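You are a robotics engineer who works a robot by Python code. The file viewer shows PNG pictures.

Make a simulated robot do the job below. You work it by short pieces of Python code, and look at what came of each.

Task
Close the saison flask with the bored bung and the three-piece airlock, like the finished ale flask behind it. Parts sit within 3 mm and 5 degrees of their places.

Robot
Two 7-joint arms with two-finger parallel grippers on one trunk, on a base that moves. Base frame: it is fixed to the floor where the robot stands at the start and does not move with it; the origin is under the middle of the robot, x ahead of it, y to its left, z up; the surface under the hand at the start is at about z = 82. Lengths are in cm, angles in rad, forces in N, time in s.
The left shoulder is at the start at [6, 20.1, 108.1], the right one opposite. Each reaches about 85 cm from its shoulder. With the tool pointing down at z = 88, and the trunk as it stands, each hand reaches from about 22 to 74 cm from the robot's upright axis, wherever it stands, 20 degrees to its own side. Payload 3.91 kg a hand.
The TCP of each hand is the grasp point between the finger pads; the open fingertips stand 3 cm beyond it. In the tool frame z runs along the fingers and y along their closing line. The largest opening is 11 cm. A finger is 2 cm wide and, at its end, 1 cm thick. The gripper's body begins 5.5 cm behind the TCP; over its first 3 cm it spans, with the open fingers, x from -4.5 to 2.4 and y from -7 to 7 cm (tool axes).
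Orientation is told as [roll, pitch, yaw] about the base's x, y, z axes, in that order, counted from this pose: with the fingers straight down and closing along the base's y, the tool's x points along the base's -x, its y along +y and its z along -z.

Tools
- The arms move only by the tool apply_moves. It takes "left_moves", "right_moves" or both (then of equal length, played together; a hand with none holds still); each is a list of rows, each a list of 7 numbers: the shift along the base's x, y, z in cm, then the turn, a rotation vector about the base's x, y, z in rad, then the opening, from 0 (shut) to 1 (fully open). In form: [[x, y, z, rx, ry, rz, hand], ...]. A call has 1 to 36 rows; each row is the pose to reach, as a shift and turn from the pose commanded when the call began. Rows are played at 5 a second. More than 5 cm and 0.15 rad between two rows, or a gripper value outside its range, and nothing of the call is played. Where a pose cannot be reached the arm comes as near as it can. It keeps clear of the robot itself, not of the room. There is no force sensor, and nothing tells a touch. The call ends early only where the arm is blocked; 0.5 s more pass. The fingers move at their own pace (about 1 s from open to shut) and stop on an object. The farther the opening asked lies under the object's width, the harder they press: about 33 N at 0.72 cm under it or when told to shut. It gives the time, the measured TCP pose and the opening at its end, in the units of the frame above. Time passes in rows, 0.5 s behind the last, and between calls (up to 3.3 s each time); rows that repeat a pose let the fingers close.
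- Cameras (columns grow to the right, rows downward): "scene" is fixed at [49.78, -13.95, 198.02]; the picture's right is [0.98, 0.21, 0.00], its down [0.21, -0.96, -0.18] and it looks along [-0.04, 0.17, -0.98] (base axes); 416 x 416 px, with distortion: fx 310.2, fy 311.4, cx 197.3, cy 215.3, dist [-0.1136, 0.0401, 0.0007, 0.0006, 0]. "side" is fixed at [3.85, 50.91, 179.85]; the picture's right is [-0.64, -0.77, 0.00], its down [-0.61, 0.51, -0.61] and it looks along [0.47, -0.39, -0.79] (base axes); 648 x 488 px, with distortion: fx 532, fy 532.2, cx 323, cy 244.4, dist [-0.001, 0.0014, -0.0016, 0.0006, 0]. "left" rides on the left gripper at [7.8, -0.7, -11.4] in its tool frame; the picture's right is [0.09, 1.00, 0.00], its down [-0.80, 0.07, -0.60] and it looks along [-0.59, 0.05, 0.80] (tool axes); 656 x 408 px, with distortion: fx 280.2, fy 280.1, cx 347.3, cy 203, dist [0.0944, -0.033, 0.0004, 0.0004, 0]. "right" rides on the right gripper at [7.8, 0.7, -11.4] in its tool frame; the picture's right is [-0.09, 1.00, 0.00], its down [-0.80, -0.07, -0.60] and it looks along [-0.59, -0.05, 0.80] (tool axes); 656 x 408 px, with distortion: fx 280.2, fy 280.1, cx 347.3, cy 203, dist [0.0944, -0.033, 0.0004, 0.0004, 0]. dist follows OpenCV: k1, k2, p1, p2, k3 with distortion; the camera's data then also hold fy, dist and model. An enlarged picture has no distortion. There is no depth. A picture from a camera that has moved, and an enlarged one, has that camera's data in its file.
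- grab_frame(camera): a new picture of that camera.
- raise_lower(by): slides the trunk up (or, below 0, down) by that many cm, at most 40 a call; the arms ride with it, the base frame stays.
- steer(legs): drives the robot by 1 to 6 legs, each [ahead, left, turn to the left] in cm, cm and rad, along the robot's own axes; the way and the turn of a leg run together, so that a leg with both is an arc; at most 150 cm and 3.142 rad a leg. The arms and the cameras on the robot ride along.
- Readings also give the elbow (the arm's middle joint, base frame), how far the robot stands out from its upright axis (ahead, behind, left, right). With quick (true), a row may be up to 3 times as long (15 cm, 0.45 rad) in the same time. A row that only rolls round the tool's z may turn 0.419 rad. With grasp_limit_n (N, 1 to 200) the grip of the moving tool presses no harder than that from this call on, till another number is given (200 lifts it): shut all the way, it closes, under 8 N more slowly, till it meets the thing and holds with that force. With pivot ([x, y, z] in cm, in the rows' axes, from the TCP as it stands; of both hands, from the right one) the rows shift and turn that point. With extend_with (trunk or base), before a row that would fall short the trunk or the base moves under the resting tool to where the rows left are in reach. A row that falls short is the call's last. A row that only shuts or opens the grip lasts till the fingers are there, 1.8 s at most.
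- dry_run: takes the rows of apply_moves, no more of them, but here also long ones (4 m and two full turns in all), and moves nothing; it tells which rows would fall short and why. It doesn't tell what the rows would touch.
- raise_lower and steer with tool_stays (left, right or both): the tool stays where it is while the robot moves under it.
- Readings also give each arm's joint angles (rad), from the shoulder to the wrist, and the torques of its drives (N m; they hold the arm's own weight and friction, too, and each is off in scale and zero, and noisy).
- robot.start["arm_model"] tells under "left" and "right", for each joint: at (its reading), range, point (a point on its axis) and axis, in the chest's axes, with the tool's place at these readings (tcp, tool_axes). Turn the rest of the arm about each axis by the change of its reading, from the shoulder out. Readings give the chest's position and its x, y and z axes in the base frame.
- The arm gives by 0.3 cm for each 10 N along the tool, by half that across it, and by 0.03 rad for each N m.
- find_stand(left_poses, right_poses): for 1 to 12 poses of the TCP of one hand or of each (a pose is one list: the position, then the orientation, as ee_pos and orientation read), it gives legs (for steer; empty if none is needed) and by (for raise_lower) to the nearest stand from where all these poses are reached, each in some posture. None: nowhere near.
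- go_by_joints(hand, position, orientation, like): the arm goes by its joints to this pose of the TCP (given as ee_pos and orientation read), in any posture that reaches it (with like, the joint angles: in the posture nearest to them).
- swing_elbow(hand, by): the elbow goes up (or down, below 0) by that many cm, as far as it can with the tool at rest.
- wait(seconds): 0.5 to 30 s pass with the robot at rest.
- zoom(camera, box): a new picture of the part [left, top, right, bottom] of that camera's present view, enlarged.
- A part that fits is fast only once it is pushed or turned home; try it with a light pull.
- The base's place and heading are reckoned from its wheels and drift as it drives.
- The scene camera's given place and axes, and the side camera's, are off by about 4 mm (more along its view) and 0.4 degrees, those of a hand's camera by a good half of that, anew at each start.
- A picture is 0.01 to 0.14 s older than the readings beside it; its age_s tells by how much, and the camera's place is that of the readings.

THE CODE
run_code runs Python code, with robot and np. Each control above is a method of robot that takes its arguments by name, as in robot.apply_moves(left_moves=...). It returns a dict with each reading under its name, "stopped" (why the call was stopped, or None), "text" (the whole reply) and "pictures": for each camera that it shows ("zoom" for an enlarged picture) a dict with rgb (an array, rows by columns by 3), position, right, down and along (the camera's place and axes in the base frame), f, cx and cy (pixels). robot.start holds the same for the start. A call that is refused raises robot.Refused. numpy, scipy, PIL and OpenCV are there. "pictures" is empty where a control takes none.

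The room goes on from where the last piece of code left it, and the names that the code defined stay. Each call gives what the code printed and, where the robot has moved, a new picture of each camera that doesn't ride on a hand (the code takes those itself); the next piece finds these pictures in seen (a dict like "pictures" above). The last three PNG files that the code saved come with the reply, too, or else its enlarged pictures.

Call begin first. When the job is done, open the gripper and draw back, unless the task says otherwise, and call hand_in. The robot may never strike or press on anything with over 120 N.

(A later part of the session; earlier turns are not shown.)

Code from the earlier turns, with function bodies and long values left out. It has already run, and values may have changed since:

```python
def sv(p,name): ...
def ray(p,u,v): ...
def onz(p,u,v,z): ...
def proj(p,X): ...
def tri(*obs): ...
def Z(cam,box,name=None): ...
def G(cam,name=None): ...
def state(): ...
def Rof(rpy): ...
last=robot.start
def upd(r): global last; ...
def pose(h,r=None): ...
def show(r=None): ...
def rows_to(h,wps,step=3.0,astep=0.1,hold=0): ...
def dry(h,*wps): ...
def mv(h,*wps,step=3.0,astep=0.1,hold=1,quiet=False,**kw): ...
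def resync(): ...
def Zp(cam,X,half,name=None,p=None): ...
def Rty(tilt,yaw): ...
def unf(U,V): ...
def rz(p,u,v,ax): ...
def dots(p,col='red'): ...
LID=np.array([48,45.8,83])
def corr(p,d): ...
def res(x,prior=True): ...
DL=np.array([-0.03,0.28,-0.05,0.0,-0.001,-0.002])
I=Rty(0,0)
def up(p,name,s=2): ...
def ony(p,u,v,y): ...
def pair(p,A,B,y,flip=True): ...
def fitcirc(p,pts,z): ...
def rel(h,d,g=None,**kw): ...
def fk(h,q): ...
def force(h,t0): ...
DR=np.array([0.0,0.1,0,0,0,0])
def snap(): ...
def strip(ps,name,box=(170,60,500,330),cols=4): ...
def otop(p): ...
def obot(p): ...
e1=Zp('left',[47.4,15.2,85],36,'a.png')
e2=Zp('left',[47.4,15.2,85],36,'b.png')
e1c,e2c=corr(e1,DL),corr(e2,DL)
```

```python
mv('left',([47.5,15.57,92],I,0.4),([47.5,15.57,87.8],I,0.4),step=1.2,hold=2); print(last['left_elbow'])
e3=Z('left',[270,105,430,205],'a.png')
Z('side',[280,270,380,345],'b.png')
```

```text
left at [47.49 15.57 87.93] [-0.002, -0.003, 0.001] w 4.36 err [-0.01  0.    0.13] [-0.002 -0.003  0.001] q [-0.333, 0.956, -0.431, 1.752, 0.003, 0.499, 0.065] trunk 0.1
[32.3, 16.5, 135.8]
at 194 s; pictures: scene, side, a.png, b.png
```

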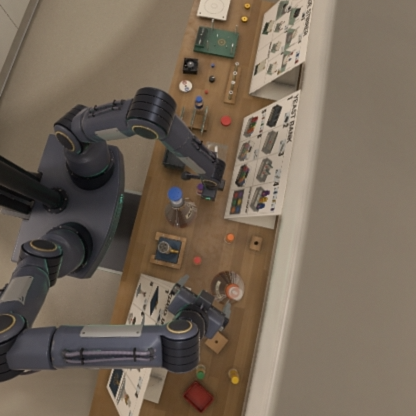

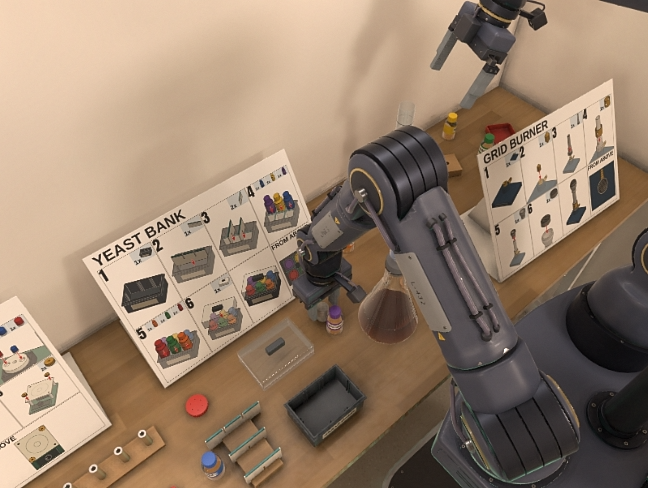

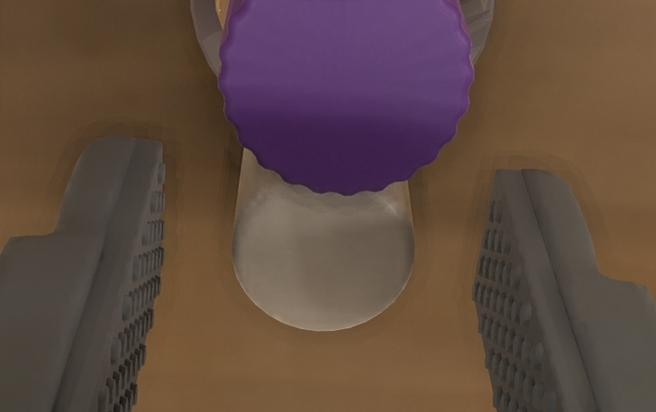

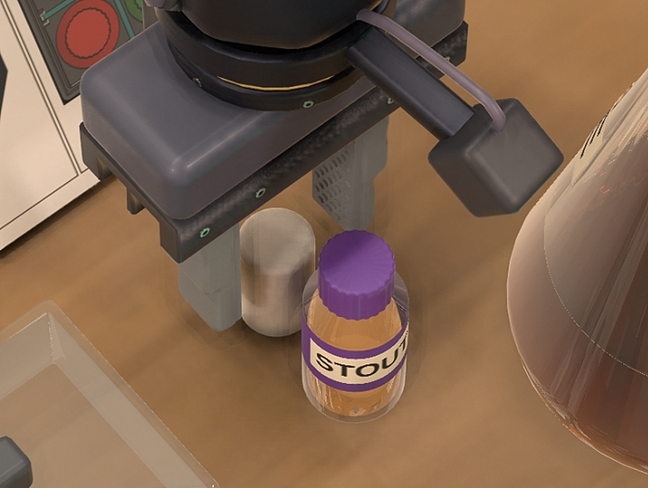

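```python
rel('left',[0,0,-0.1],g=0.3)
mv('left',(None,None,0.0),hold=5,grasp_limit_n=10)
mv('left',([47.6,15.6,94],I,0),step=1.2,hold=2)
e4=Z('left',[270,105,430,205],'a.png')
Z('side',[270,255,380,338],'b.png')
```

```text
left at [47.57 15.57 87.9 ] [-0.002, -0.001, 0.001] w 3.27 err [0.07 0.   0.2 ] [-0.002 -0.001  0.001] q [-0.332, 0.958, -0.431, 1.749, 0.003, 0.501, 0.063] trunk 0.1
left at [47.53 15.54 87.89] [-0.002, 0.0, 0.0] w 2.39 err [ 0.03 -0.03  0.19] [-0.002  0.     0.   ] q [-0.332, 0.958, -0.431, 1.749, 0.003, 0.503, 0.063] trunk 0.1
left at [47.55 15.63 94.23] [0.0, 0.001, 0.0] w 2.39 err [-0.05  0.03  0.23] [0.    0.001 0.   ] q [-0.41, 0.812, -0.469, 1.765, -0.023, 0.648, 0.086] trunk 0.1
at 198 s; pictures: scene, side, a.png, b.png
```

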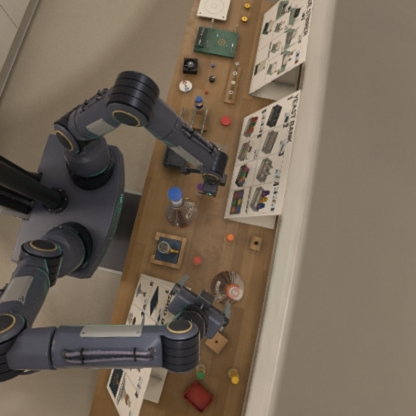

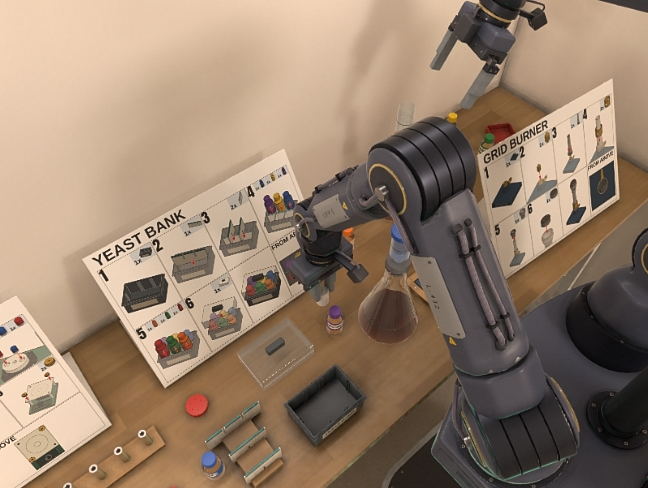

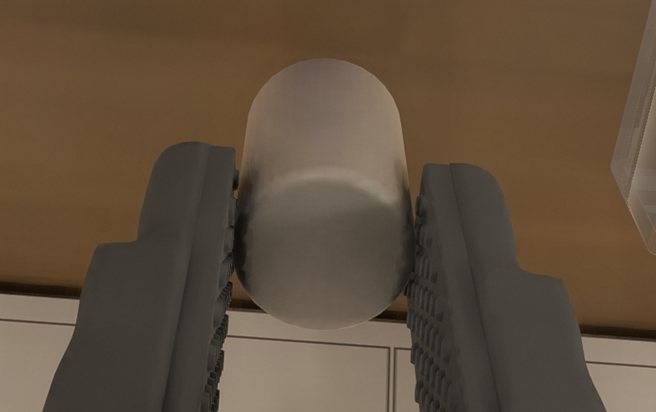

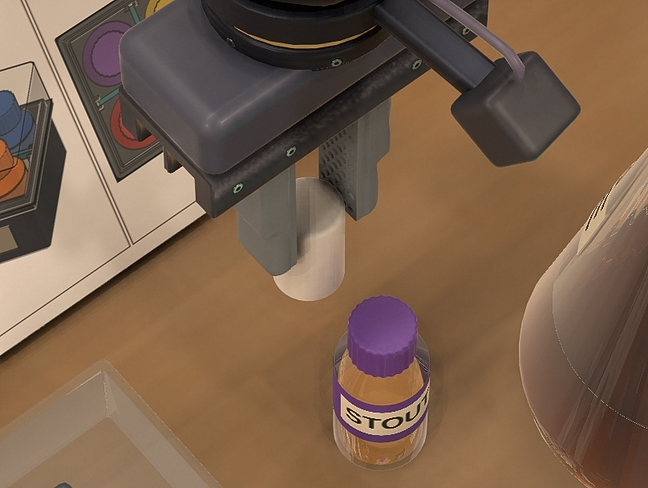

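```python
mv('left',([48,18,104],I,0),([48,20,122],I,0),step=2.5)
r=upd(robot.steer(legs=[[0,-20,0]])); resync(); show()
mv('right',([58,-37,117],Rty(0.8,1.45),1),([59.5,-33,113],Rty(1.05,1.5),1),step=2); print(last['right_elbow'],last['stands out'])
print(dry('left',([55,-12,122],I,0),([60.5,-17.9,120.5],I,0)))
```

```text
left at [ 47.82  19.99 122.12] [0.0, 0.001, 0.0] w 2.39 err [-0.18 -0.01  0.12] [0.    0.001 0.   ] q [-0.586, 0.391, -0.555, 1.375, -0.148, 1.454, 0.079] trunk 0.1
left [47.94, -0.24, 122.08] [0.0, 0.001, -0.001] w 2.39 q [-0.586, 0.391, -0.555, 1.375, -0.147, 1.452, 0.079] elbow [16.73, 2.24, 146.58]
right [52.17, -39.78, 123.08] [0.0, -0.404, 1.197] w 10.98 q [0.145, 0.375, 0.356, 1.337, -0.134, 1.302, -1.014] elbow [18.77, -54.56, 143.19]
base [0.12, -22.0, 0.004] trunk [-58.9, 0.1] t 203.2
right at [ 59.55 -33.06 112.86] [-0.001, -1.052, 1.501] w 10.98 err [ 0.05 -0.06 -0.14] [ 0.002 -0.001  0.   ] q [0.433, 0.846, 0.609, 1.229, 0.286, 1.115, -1.648] trunk 0.1
[28.94, -59.38, 131.76] [66.2, 28.7, 29.7, 45.6]
every row is in reach
at 205 s; pictures: scene, side
```

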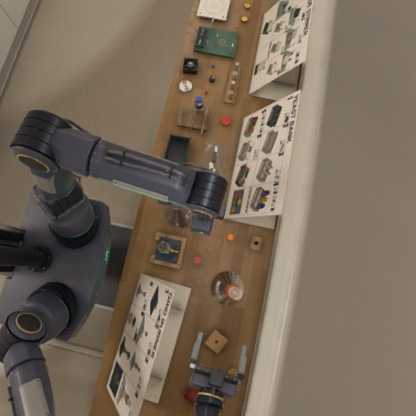

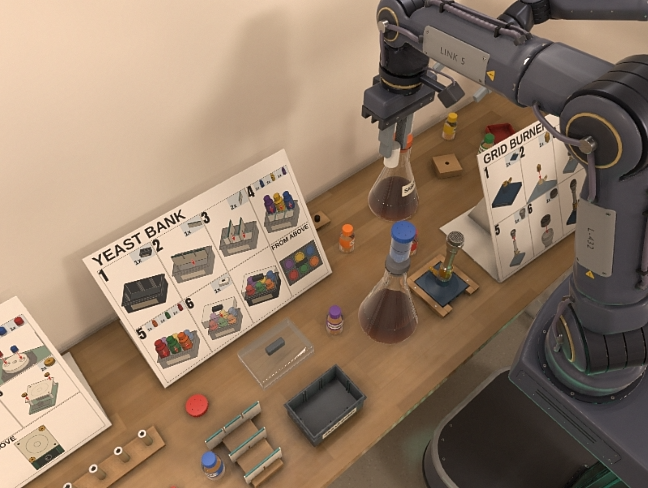

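```python
mv('left',([55,-12,122],I,0),([60.4,-17.9,120.5],I,0),step=2,hold=2)
v6=Zp('right',[60.6,-17.9,113],52); up(v6,'b.png')
e5=Z('left',[270,85,430,185],'c.png')
```

```text
left at [ 60.34 -18.07 120.54] [0.0, 0.001, -0.001] w 2.39 err [-0.06 -0.17  0.04] [ 0.     0.001 -0.001] q [-0.545, 0.995, -0.422, 0.581, 0.016, 1.71, 0.286] trunk 0.1
at 208 s; pictures: scene, side, b.png, c.png
```

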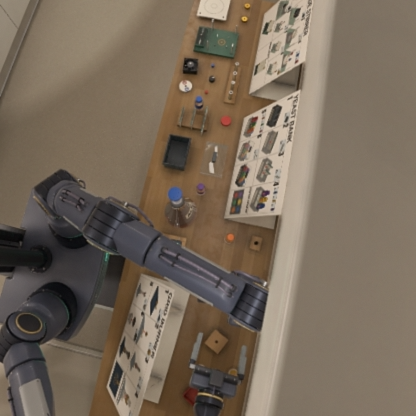

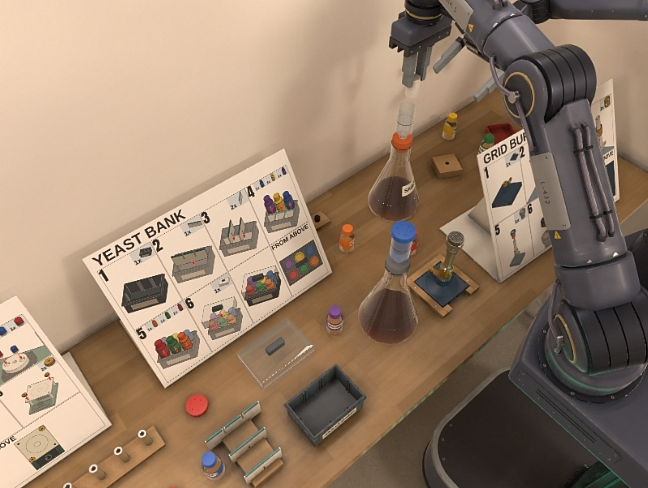

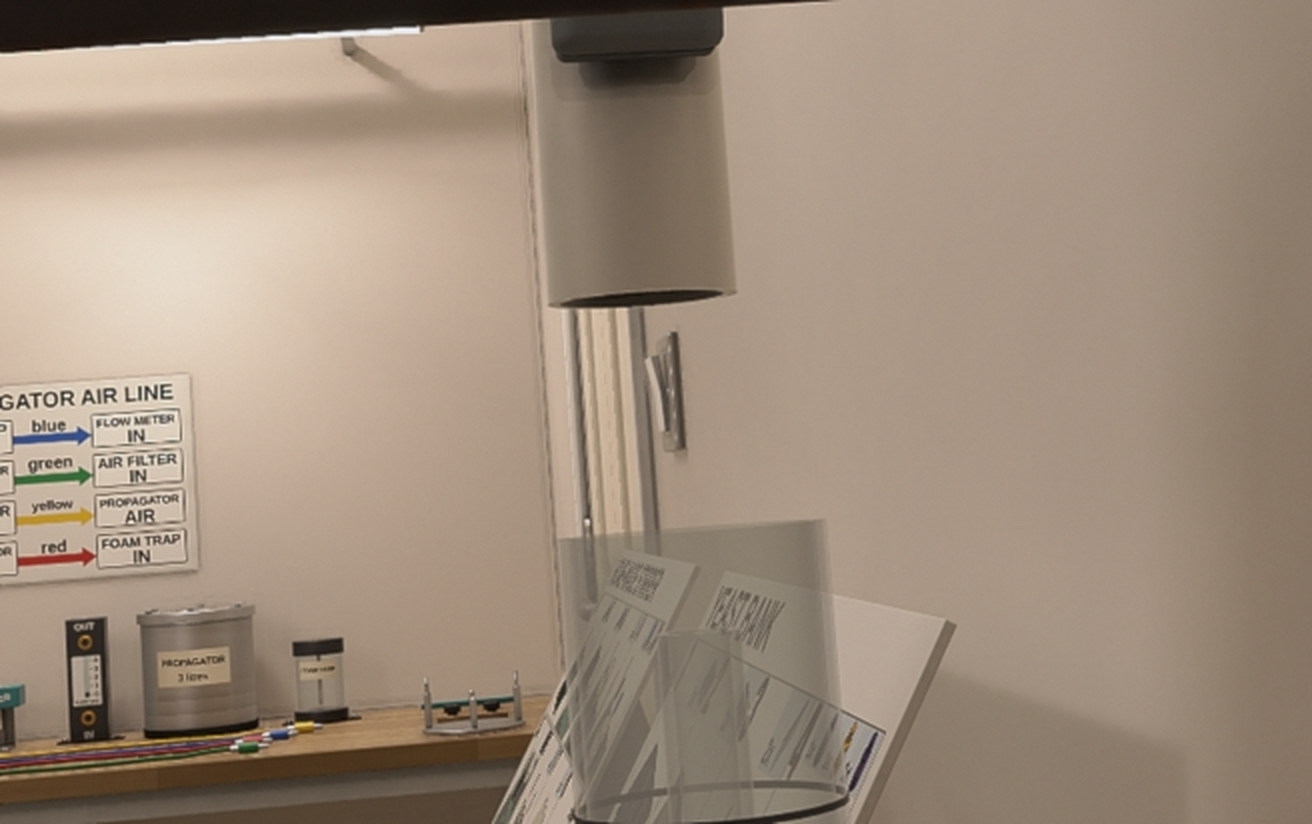

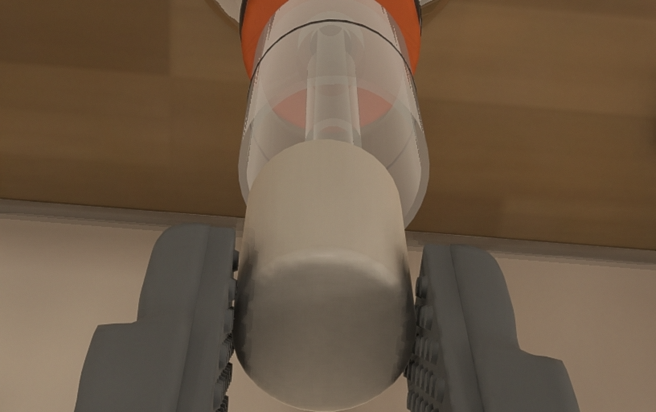

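```python
v6c=corr(v6,DR)
for n,(A,B) in dict(bellbot=((548,305),(737,293)),belltop=((531,70),(720,60)),bodytop=((558,539),(825,519)),line=((575,820),(850,797))).items(): print(n,pair(v6c,A,B,-17.9))
e5c=corr(e5,DL)
zt=last['left_ee_pos'][2]
print('body',fitcirc(e5c,[(238,168),(430,176),(244,202),(413,220),(335,87)],111.45))
print('bell bottom',fitcirc(e5c,[(327,139),(270,160),(380,162),(250,192),(399,192)],zt-5.9))
```

```text
bellbot x 60.59 z 114.60 r 1.24 tilt -0.003
belltop x 60.60 z 117.72 r 1.26 tilt -0.000
bodytop x 61.01 z 111.57 r 1.75 tilt -0.004
line x 61.01 z 108.02 r 1.77 tilt -0.011
body (array([ 60.835, -17.629,   1.739]), np.float64(0.04780329126477345))
bell bottom (array([ 60.169, -17.873,   1.234]), np.float64(0.006995857849027232))
at 208 s; pictures: none, as the robot has not moved
```

```python
rel('left',[0.45,0.22,-2.6])
v6=Zp('right',[60.8,-17.7,112],45); up(v6,'b.png')
e5=Z('left',[290,100,410,175],'c.png')
```

```text
left at [ 60.79 -17.73 117.78] [0.0, 0.001, -0.001] w 2.39 err [-0.06 -0.05 -0.12] [ 0.     0.001 -0.001] q [-0.538, 0.997, -0.421, 0.661, 0.014, 1.627, 0.279] trunk 0.1
at 209 s; pictures: scene, side, b.png, c.png
```

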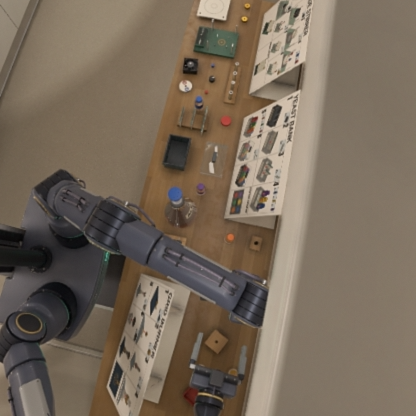

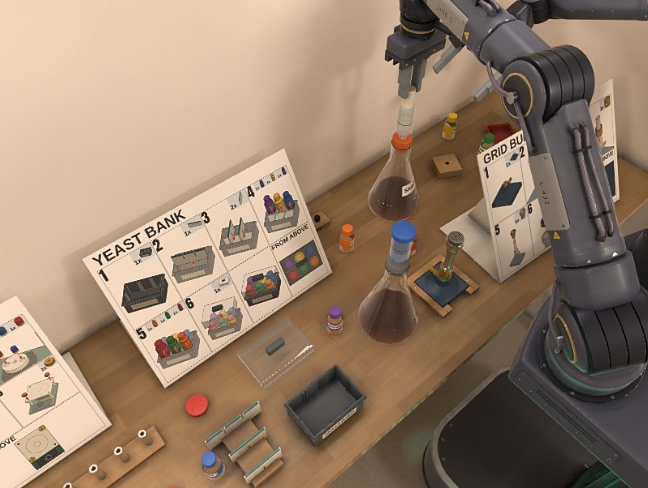

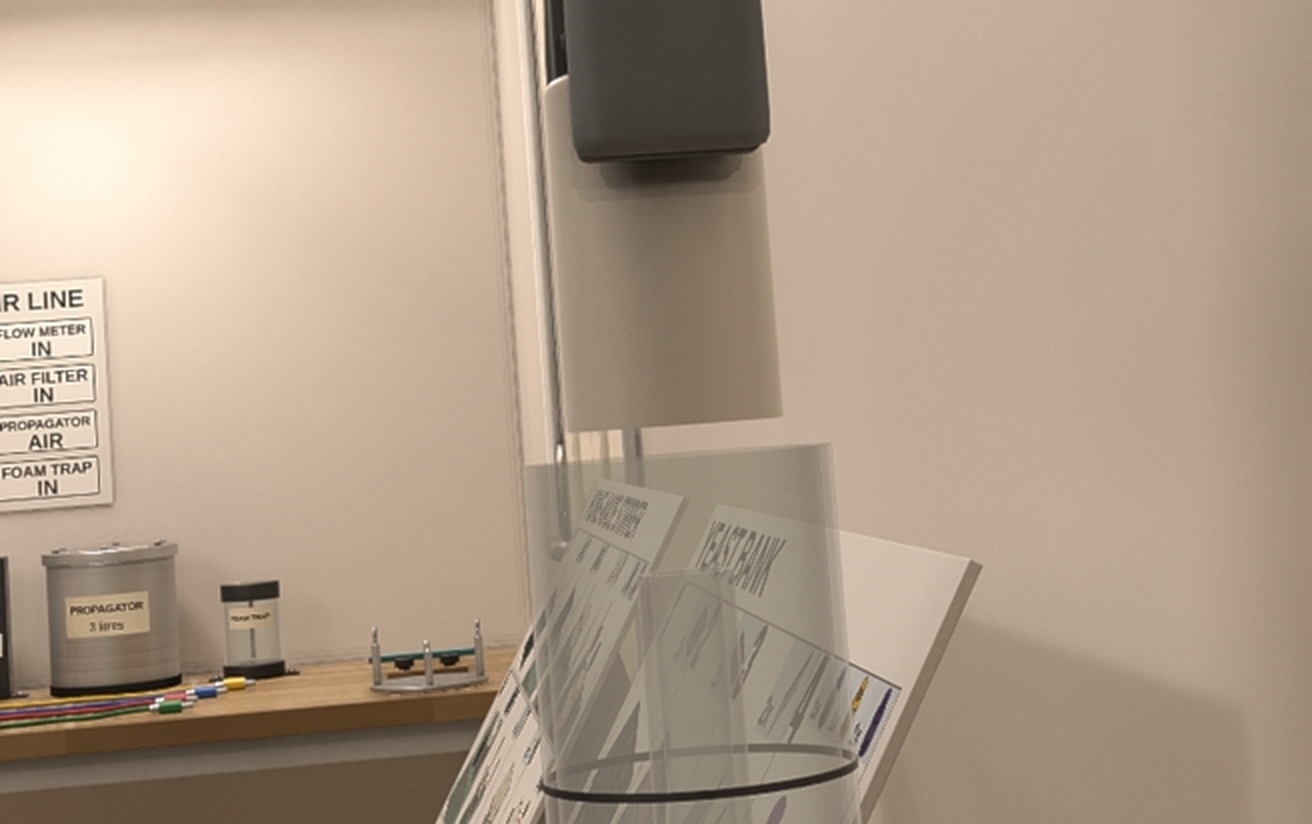

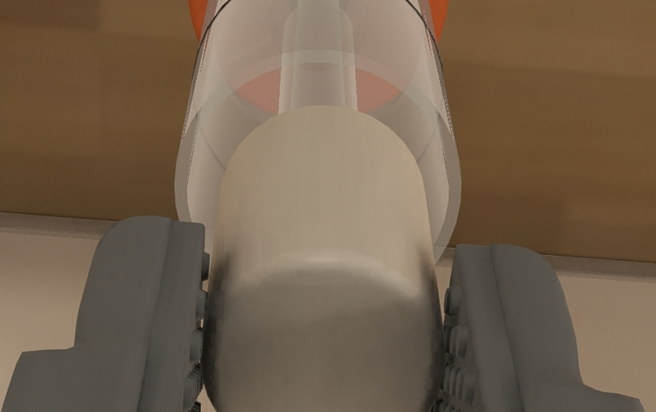

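```python
rel('left',[0.0,-0.05,-1.5],step=0.5)
rel('left',[0.0,0,-1.4],step=0.4)
v6=Zp('right',[60.8,-17.7,110.5],45); up(v6,'b.png')
e5=Z('left',[290,110,410,185],'c.png')
```

```text
left at [ 60.93 -17.85 116.4 ] [0.0, 0.001, -0.001] w 2.39 err [ 0.08 -0.12  0.  ] [ 0.     0.001 -0.001] q [-0.536, 0.998, -0.417, 0.703, 0.014, 1.581, 0.279] trunk 0.1
left at [ 60.88 -17.65 114.94] [0.0, 0.001, -0.001] w 2.39 err [ 0.03  0.08 -0.06] [ 0.     0.001 -0.001] q [-0.538, 0.997, -0.417, 0.752, 0.012, 1.534, 0.279] trunk 0.1
at 212 s; pictures: scene, side, b.png, c.png
```

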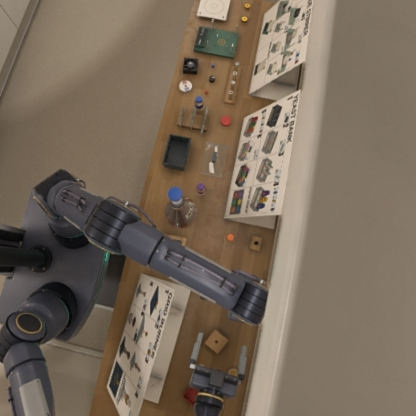

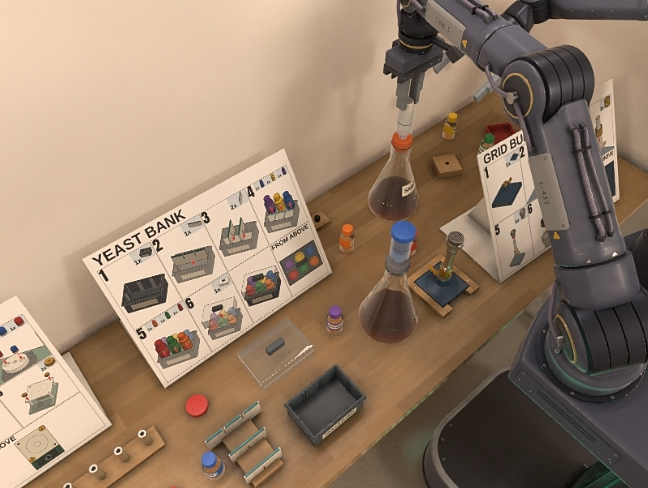

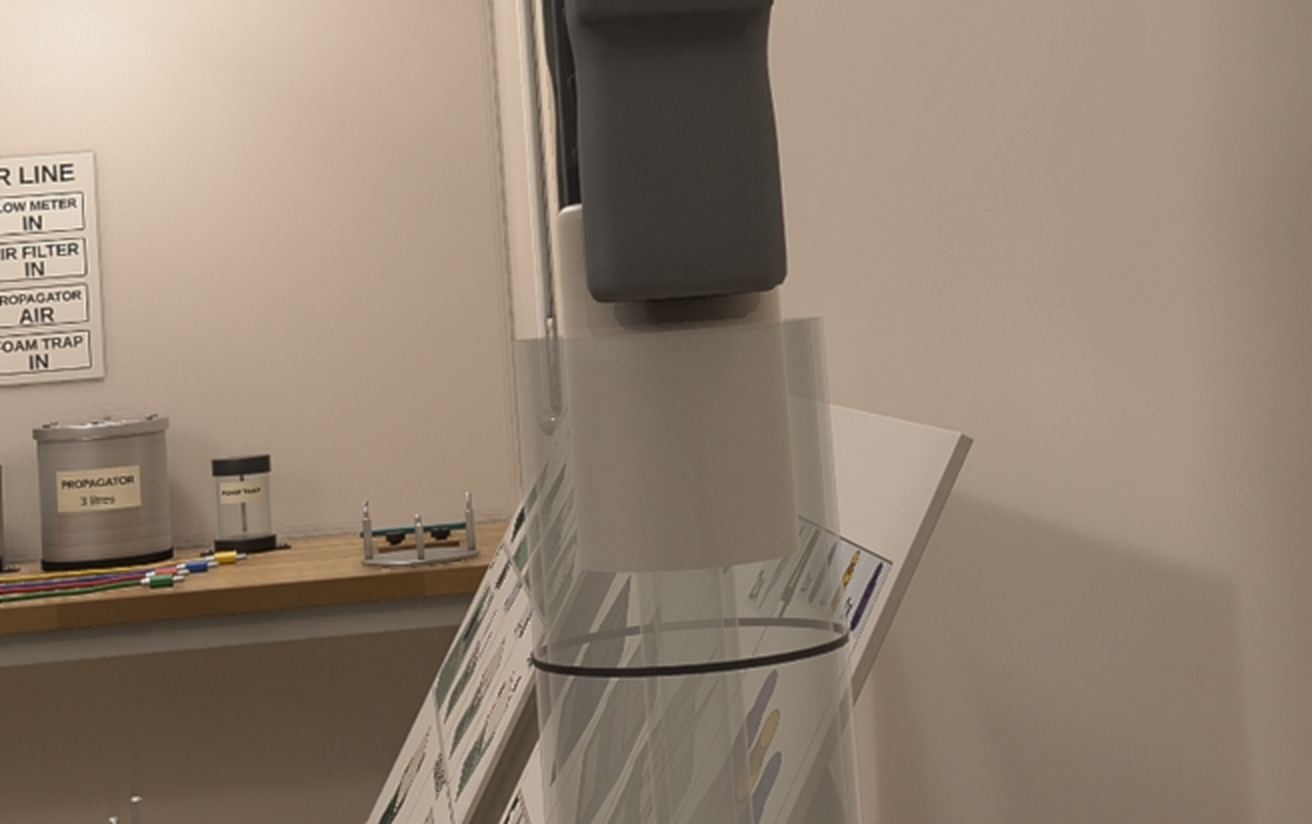

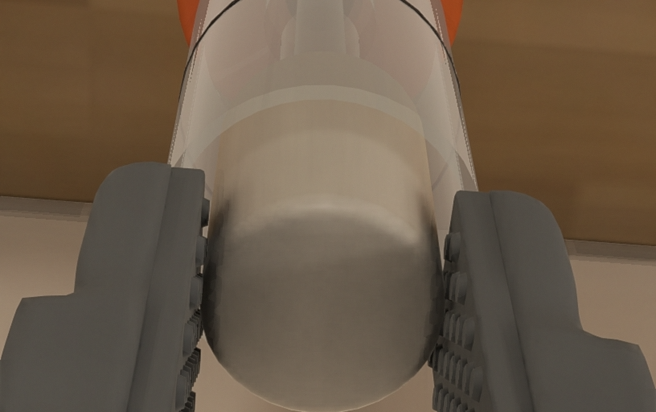

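```python
rel('left',[-0.04,0,-0.18])
mv('left',(None,None,0.3),hold=4)
rel('left',[0,0,4.0],step=1.0)
v6=Zp('right',[60.8,-17.7,108],55); up(v6,'b.png')
e5=Z('left',[290,95,410,170],'c.png')
```

```text
left at [ 60.94 -17.86 114.81] [0.0, 0.001, -0.001] w 2.39 err [ 0.13 -0.13 -0.01] [ 0.     0.001 -0.001] q [-0.536, 1.0, -0.417, 0.754, 0.012, 1.531, 0.279] trunk 0.1
left at [ 60.88 -17.85 114.73] [0.001, 0.004, -0.001] w 3.3 err [ 0.07 -0.12 -0.09] [ 0.001  0.004 -0.001] q [-0.538, 0.998, -0.417, 0.756, 0.012, 1.531, 0.281] trunk 0.1
left at [ 60.96 -17.73 118.71] [0.001, 0.004, -0.001] w 3.3 err [ 0.15  0.   -0.11] [ 0.001  0.004 -0.001] q [-0.532, 1.004, -0.412, 0.614, 0.009, 1.665, 0.281] trunk 0.1
at 216 s; pictures: scene, side, b.png, c.png
```

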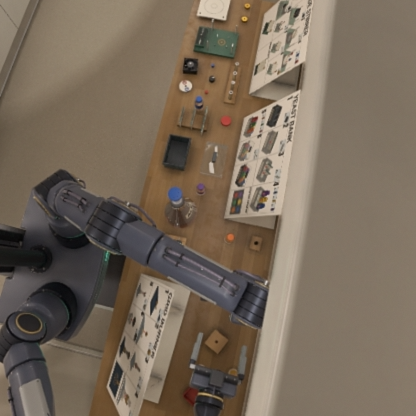

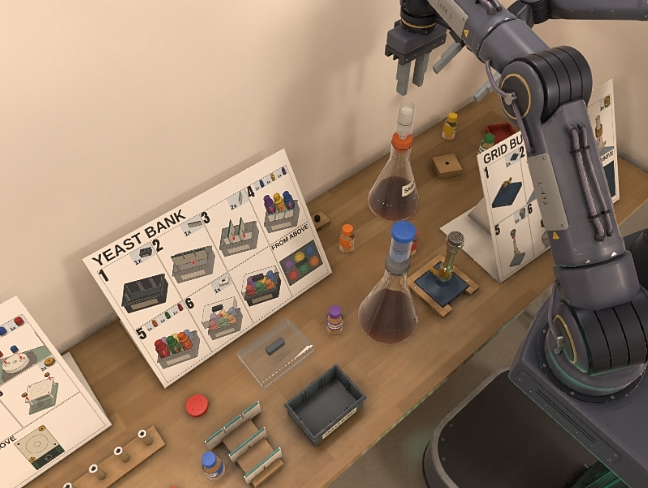

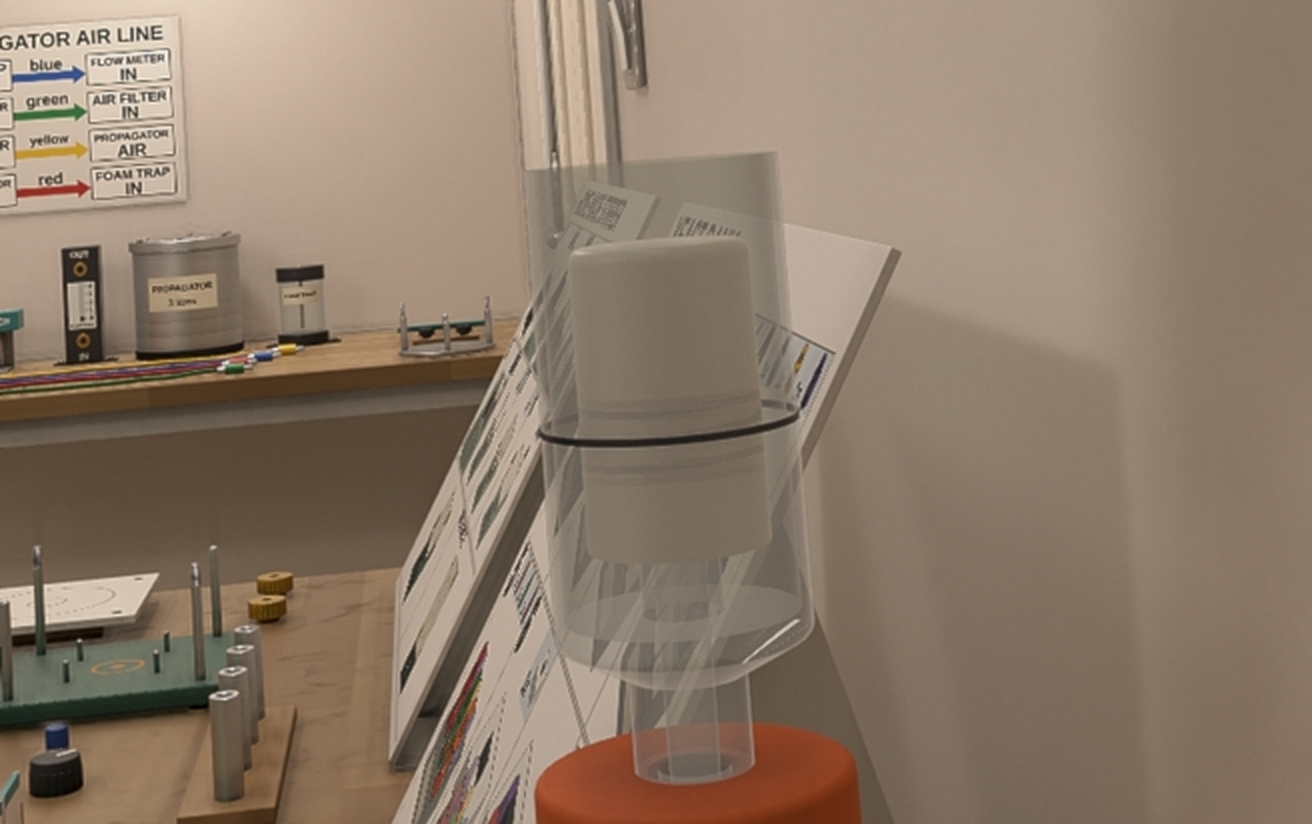

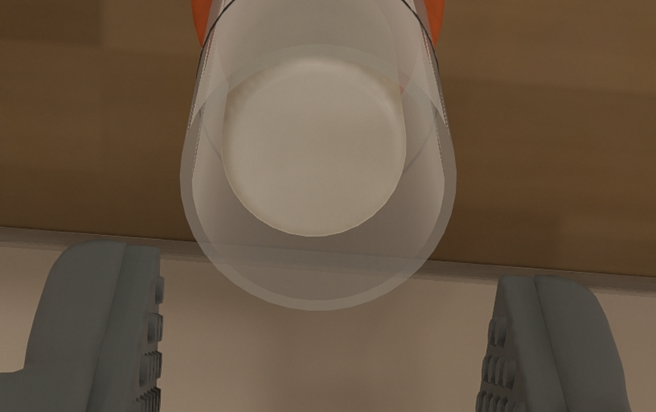

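```python
mv('right',([58,-37,117],Rty(0.8,1.45),1),([52,-40,123],Rty(0.4,1.2),1)); 
mv('left',([60,-17,121],I,0.55),([47,5,122],I,0.55))
r=upd(robot.steer(legs=[[0,20,0]])); resync(); show()
mv('left',([47,44,112],I,0.55),([47.4,45.9,97],I,0.55),step=2.5,hold=2); print(last['left_elbow'])
hl=G('left','a.png')
l1=Zp('left',LID,36,'b.png',p=hl)
dd=dots(l1)[0]; print(np.mean([onz(corr(l1,DL),u,v,83.05) for u,v in dd],0))
```

```text
right at [ 51.94 -39.84 123.06] [-0.001, -0.399, 1.197] w 10.98 err [-0.06  0.16  0.06] [-0.001 -0.    -0.003] q [0.143, 0.368, 0.349, 1.347, -0.131, 1.3, -1.018] trunk 0.1
left at [ 47.15   5.2  122.01] [0.001, 0.004, -0.001] w 6.12 err [0.15 0.2  0.01] [ 0.001  0.004 -0.001] q [-0.492, 0.335, -0.562, 1.389, -0.175, 1.454, -0.028] trunk 0.1
left [46.96, 25.06, 122.07] [0.001, 0.004, -0.001] w 6.12 q [-0.492, 0.335, -0.564, 1.389, -0.175, 1.454, -0.026] elbow [15.99, 24.23, 146.41]
right [51.86, -19.99, 123.09] [-0.001, -0.399, 1.195] w 10.98 q [0.141, 0.372, 0.349, 1.346, -0.131, 1.3, -1.018] elbow [18.13, -34.26, 143.57]
base [0.33, -2.09, 0.003] trunk [-59.0, 0.0] t 223.3
left at [47.46 45.82 97.  ] [-0.001, 0.0, -0.002] w 6.12 err [ 0.06 -0.08  0.  ] [-0.001  0.    -0.002] q [0.202, 0.712, -0.552, 1.405, 0.082, 0.894, -0.649] trunk 0.0
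[27.72, 31.01, 136.79]
[46.74  46.337 83.05 ]
at 228 s; pictures: scene, side, a.png, b.png
```

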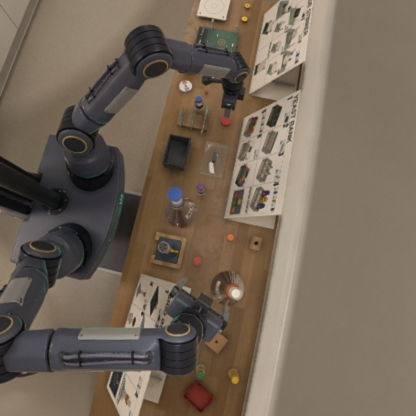

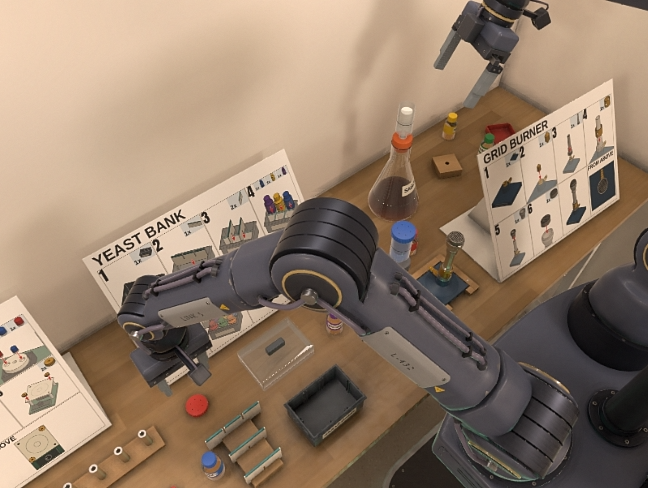

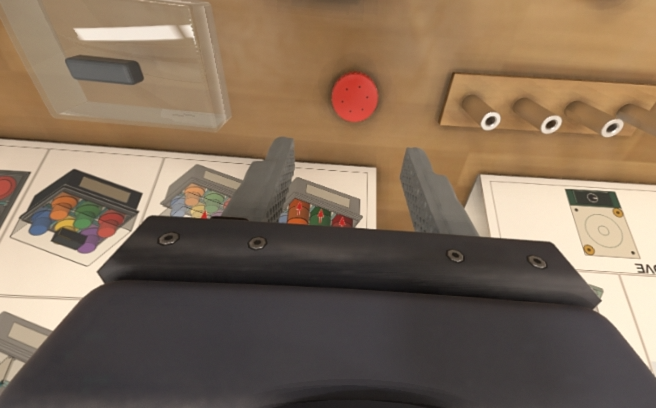

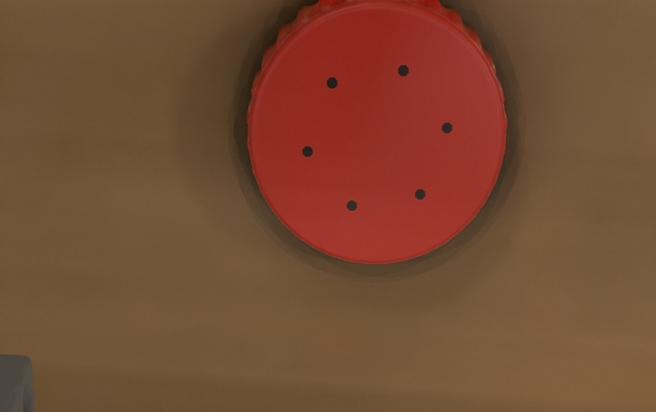

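```python
mv('left',([46.75,46.35,88.5],I,0.55),step=1.5,hold=2)
l2=Zp('left',[46.75,46.35,83],42,'b.png')
dd2=dots(l2)[0]; c2=np.mean([onz(corr(l2,DL),u,v,83.05) for u,v in dd2],0); print(c2)
print(tri((corr(l1,DL),*dd.mean(0)),(corr(l2,DL),*dd2.mean(0))))
P=np.array([onz(corr(l2,DL),u,v,83.05) for u,v in dd2]); print('dot radius',np.linalg.norm(P-c2,axis=1).mean())
tq1=np.array(last['left_joint torques'])
mv('left',([c2[0],c2[1],85.35],I,0.5),step=0.8,hold=2); print(force('left',tq1))
l3=Z('left',[270,105,430,205],'c.png')
```

```text
left at [46.75 46.23 88.64] [-0.001, 0.0, -0.002] w 6.12 err [ 0.   -0.12  0.14] [-0.001  0.    -0.002] q [0.309, 0.862, -0.49, 1.414, 0.122, 0.721, -0.691] trunk 0.0
[46.867 46.482 83.05 ]
(array([46.52 , 46.368, 83.774]), [0.07, 0.07])
dot radius 1.1216043586110656
left at [46.99 46.42 85.37] [-0.002, 0.001, -0.003] w 5.5 err [ 0.123 -0.062  0.02 ] [-0.002  0.001 -0.003] q [0.349, 0.935, -0.466, 1.377, 0.134, 0.682, -0.7] trunk 0.0
[ 0.305 -0.26   0.64 ]
at 231 s; pictures: scene, side, b.png, c.png
```

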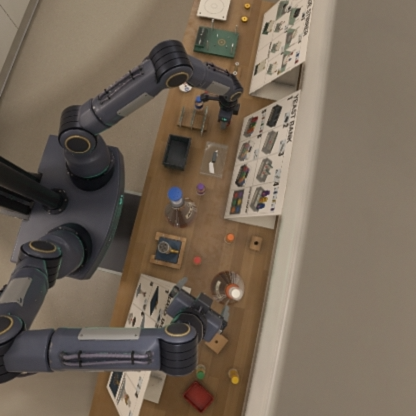

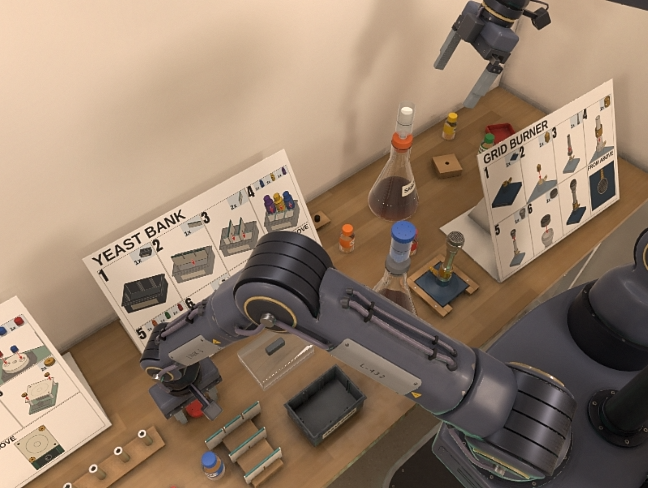

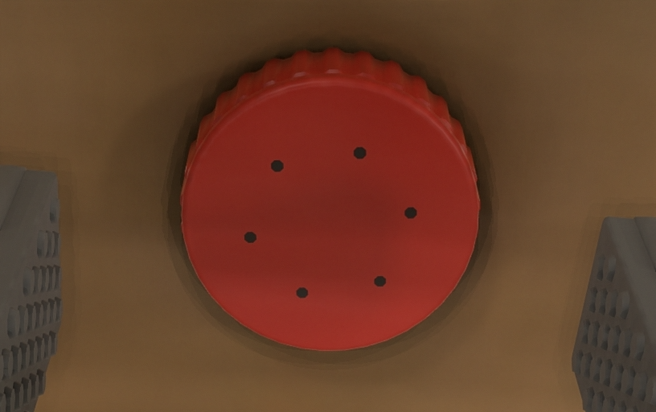

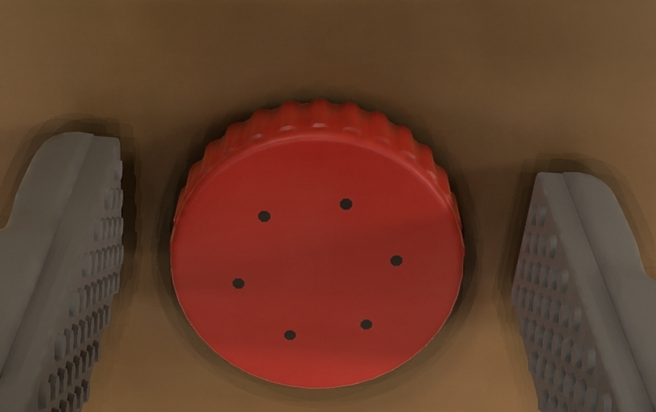

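```python
dd3=dots(l3)[0]; print(dd3)
l3c=corr(l3,DL)
for zt in (83.05,83.3,83.6):
    P=np.array([onz(l3c,u,v,zt) for u,v in dd3]); c3=P.mean(0); print(zt,c3,'r',np.linalg.norm(P-c3,axis=1))
for p in (l1,l2,l3): print(p['position'],p['along'],p['f'],p['cx'],p['cy'])
print(last['left_ee_pos'])
Z('side',[150,360,250,435],'b.png')
```

```text
[[322.671 152.353]
 [345.645 203.845]
 [396.018 260.147]
 [263.61  215.895]
 [237.911 282.931]
 [289.551 334.607]]
83.05 [46.734 46.332 83.05 ] r [1.346 0.776 1.225 0.735 1.169 1.503]
83.3 [46.598 46.323 83.3  ] r [1.321 0.762 1.203 0.722 1.148 1.476]
83.6 [46.435 46.311 83.6  ] r [1.293 0.745 1.177 0.706 1.123 1.444]
[ 39.5   45.17 108.45] [ 0.594  0.051 -0.803] 1596.3 335.2 722.7
[38.92 45.5  99.94] [ 0.595  0.052 -0.802] 1369.4 317.5 486.5
[38.95 45.82 96.82] [ 0.59   0.051 -0.806] 1157.0 317.1 401.9
[46.99, 46.42, 85.37]
at 231 s; pictures: b.png
```

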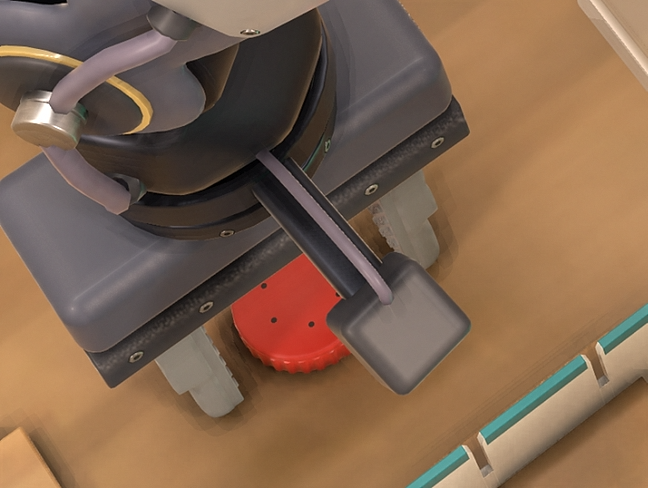

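```python
M1=np.array([(332,83),(403,70),(447,128),(420,194),(351,205),(307,151)],float)
M2=np.array([(277,166),(360,153),(410,213),(380,281),(302,292),(250,237)],float)
M3=np.array([(264,216),(346,204),(396,260),(366,324),(290,335),(238,283)],float)
for p,Mx in ((l1,M1),(l2,M2),(l3,M3)):
    P=np.array([onz(corr(p,DL),u,v,83.1) for u,v in Mx]); c3=P.mean(0); print(c3,'r',np.linalg.norm(P-c3,axis=1))
print(dd,dd2)
```

```text
[47.18  46.413 83.1  ] r [1.1   1.11  1.11  1.109 1.105 1.109]
[47.323 46.358 83.1  ] r [1.103 1.103 1.096 1.106 1.096 1.104]
[47.133 46.476 83.1  ] r [1.106 1.103 1.103 1.103 1.108 1.108]
[[402.895  70.   ]
 [331.578  82.456]
 [307.293 151.329]
 [446.587 127.412]
 [337.846  23.474]
 [419.6   193.853]] [[276.68  165.467]
 [359.5   152.5  ]
 [410.293 212.31 ]
 [249.759 236.964]
 [379.364 280.606]
 [378.04  100.677]]
at 231 s; pictures: none, as the robot has not moved
```

```python
rel('left',[0.36,0.0,-0.15],g=0.45); print(force('left',tq1))
l4=Z('left',[270,105,430,205],'a.png')
mv('left',(None,None,0.0),hold=4,grasp_limit_n=28)
rel('left',[0,0,5],step=1.0)
l5=Z('left',[270,105,430,205],'b.png')
```

```text
left at [47.36 46.47 85.18] [-0.002, 0.003, -0.003] w 5.2 err [ 0.133 -0.012 -0.02 ] [-0.002  0.003 -0.003] q [0.347, 0.948, -0.466, 1.358, 0.134, 0.691, -0.695] trunk 0.0
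[ 0.729  0.192 -0.859]
left at [47.32 46.49 85.2 ] [-0.002, 0.0, -0.003] w 3.93 err [0.093 0.008 0.   ] [-0.002  0.    -0.003] q [0.349, 0.944, -0.464, 1.361, 0.134, 0.688, -0.696] trunk 0.0
left at [47.46 46.51 90.28] [-0.002, 0.0, -0.003] w 3.93 err [0.233 0.028 0.08 ] [-0.002  0.    -0.003] q [0.298, 0.841, -0.49, 1.386, 0.106, 0.773, -0.675] trunk 0.0
at 235 s; pictures: scene, side, a.png, b.png
```

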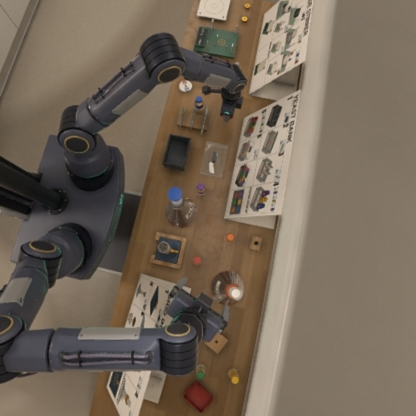

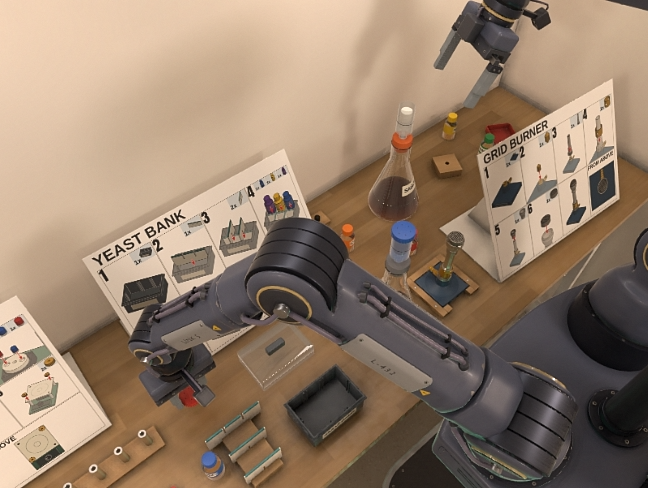

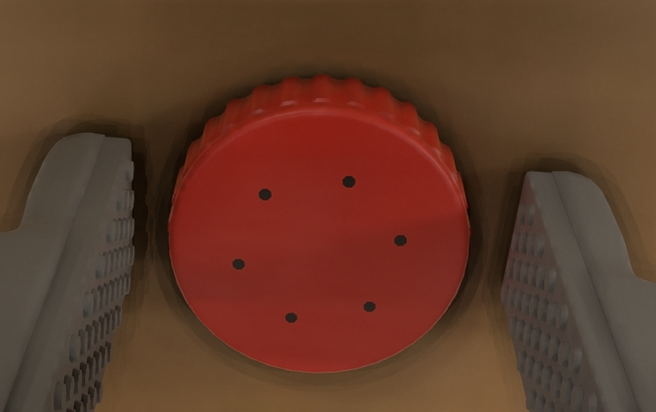

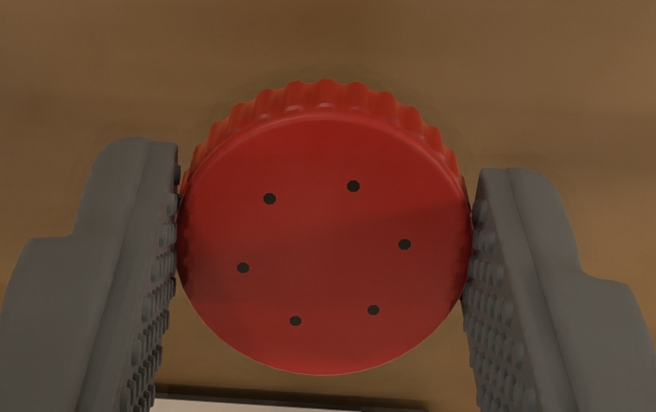

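```python
mv('left',([47,44,106],I,0),([47,25,121],I,0),step=2.5)
r=upd(robot.steer(legs=[[0,-20,0]])); resync(); show()
mv('right',([58,-37,117],Rty(0.8,1.45),1),([59.5,-33,113],Rty(1.05,1.5),1),step=2); print(last['right_elbow'],last['stands out'])
mv('left',([55,-12,121],I,0),([60.7,-17.7,119.5],I,0),step=2.5,hold=2)
v7=Zp('right',[60.8,-17.7,113],52); up(v7,'b.png')
e6=Z('left',[270,85,430,185],'c.png')
```

```text
left at [ 47.09  24.87 121.07] [-0.002, 0.0, -0.003] w 3.93 err [ 0.09 -0.13  0.07] [-0.002  0.    -0.003] q [-0.482, 0.337, -0.55, 1.414, -0.176, 1.424, -0.021] trunk 0.0
left [47.13, 4.66, 121.09] [0.0, 0.0, -0.001] w 3.93 q [-0.482, 0.335, -0.552, 1.414, -0.176, 1.424, -0.021] elbow [16.02, 4.07, 146.4]
right [51.93, -40.09, 123.06] [-0.001, -0.399, 1.197] w 10.98 q [0.141, 0.372, 0.349, 1.344, -0.131, 1.302, -1.018] elbow [18.52, -54.79, 143.68]
base [0.07, -22.14, 0.001] trunk [-58.9, 0.1] t 240.5
right at [ 59.59 -33.25 113.09] [0.003, -1.054, 1.499] w 10.98 err [ 0.09 -0.25  0.09] [0.004 0.001 0.002] q [0.426, 0.848, 0.604, 1.222, 0.291, 1.119, -1.646] trunk 0.1
[29.18, -59.83, 132.06] [66.4, 28.7, 32.4, 45.4]
left at [ 60.67 -17.72 119.41] [0.0, 0.0, -0.001] w 3.93 err [-0.03 -0.02 -0.09] [ 0.     0.    -0.001] q [-0.529, 0.988, -0.391, 0.616, -0.01, 1.674, 0.284] trunk 0.1
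at 247 s; pictures: scene, side, b.png, c.png
```

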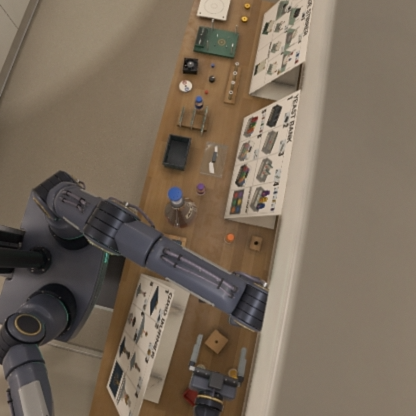

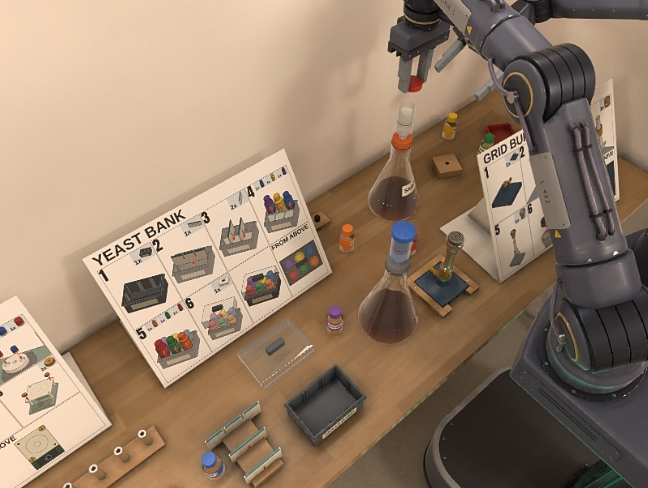

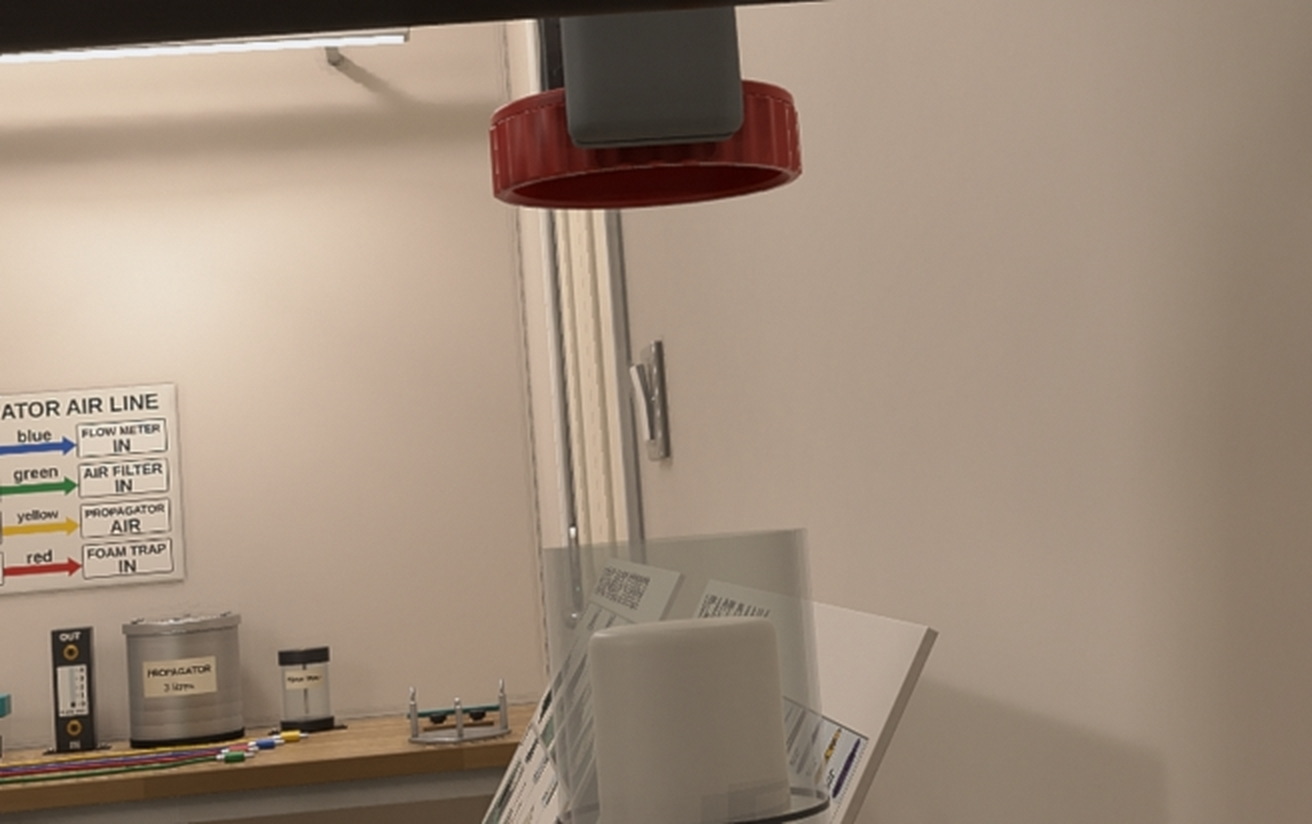

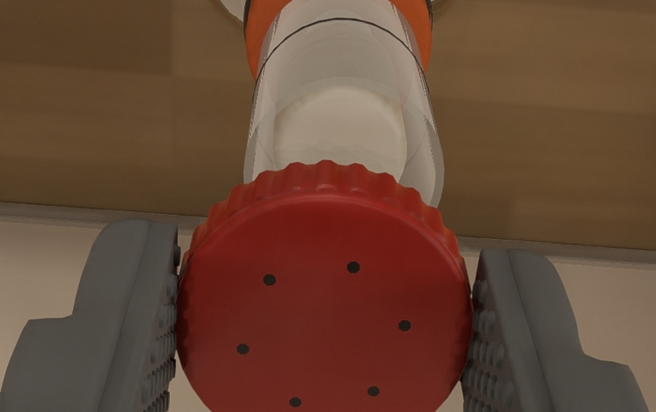

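```python
v7c=corr(v7,DR)
for n,(A,B) in dict(lidbot=((494,196),(802,172)),bodytop=((542,548),(806,529))).items(): print(n,pair(v7c,A,B,-17.7))
e6c=corr(e6,DL)
zt=last['left_ee_pos'][2]
fb=fitcirc(e6c,[(244,172),(444,180),(345,76),(275,106),(418,110)],111.5); print('body',fb)
Md=[(269,280),(353,267),(404,325),(373,391),(295,402),(243,349)]
P=np.array([onz(e6c,u,v,zt-2.1) for u,v in Md]); cl=P.mean(0); print('lid',cl,np.linalg.norm(P-cl,axis=1))
```

```text
lidbot x 60.99 z 116.17 r 2.08 tilt 0.016
bodytop x 60.97 z 111.45 r 1.75 tilt -0.010
body (array([ 60.82 , -17.406,   1.751]), np.float64(0.02435440133191835))
lid [ 60.769 -17.784 117.31 ] [1.101 1.104 1.102 1.101 1.103 1.098]
at 247 s; pictures: none, as the robot has not moved
```

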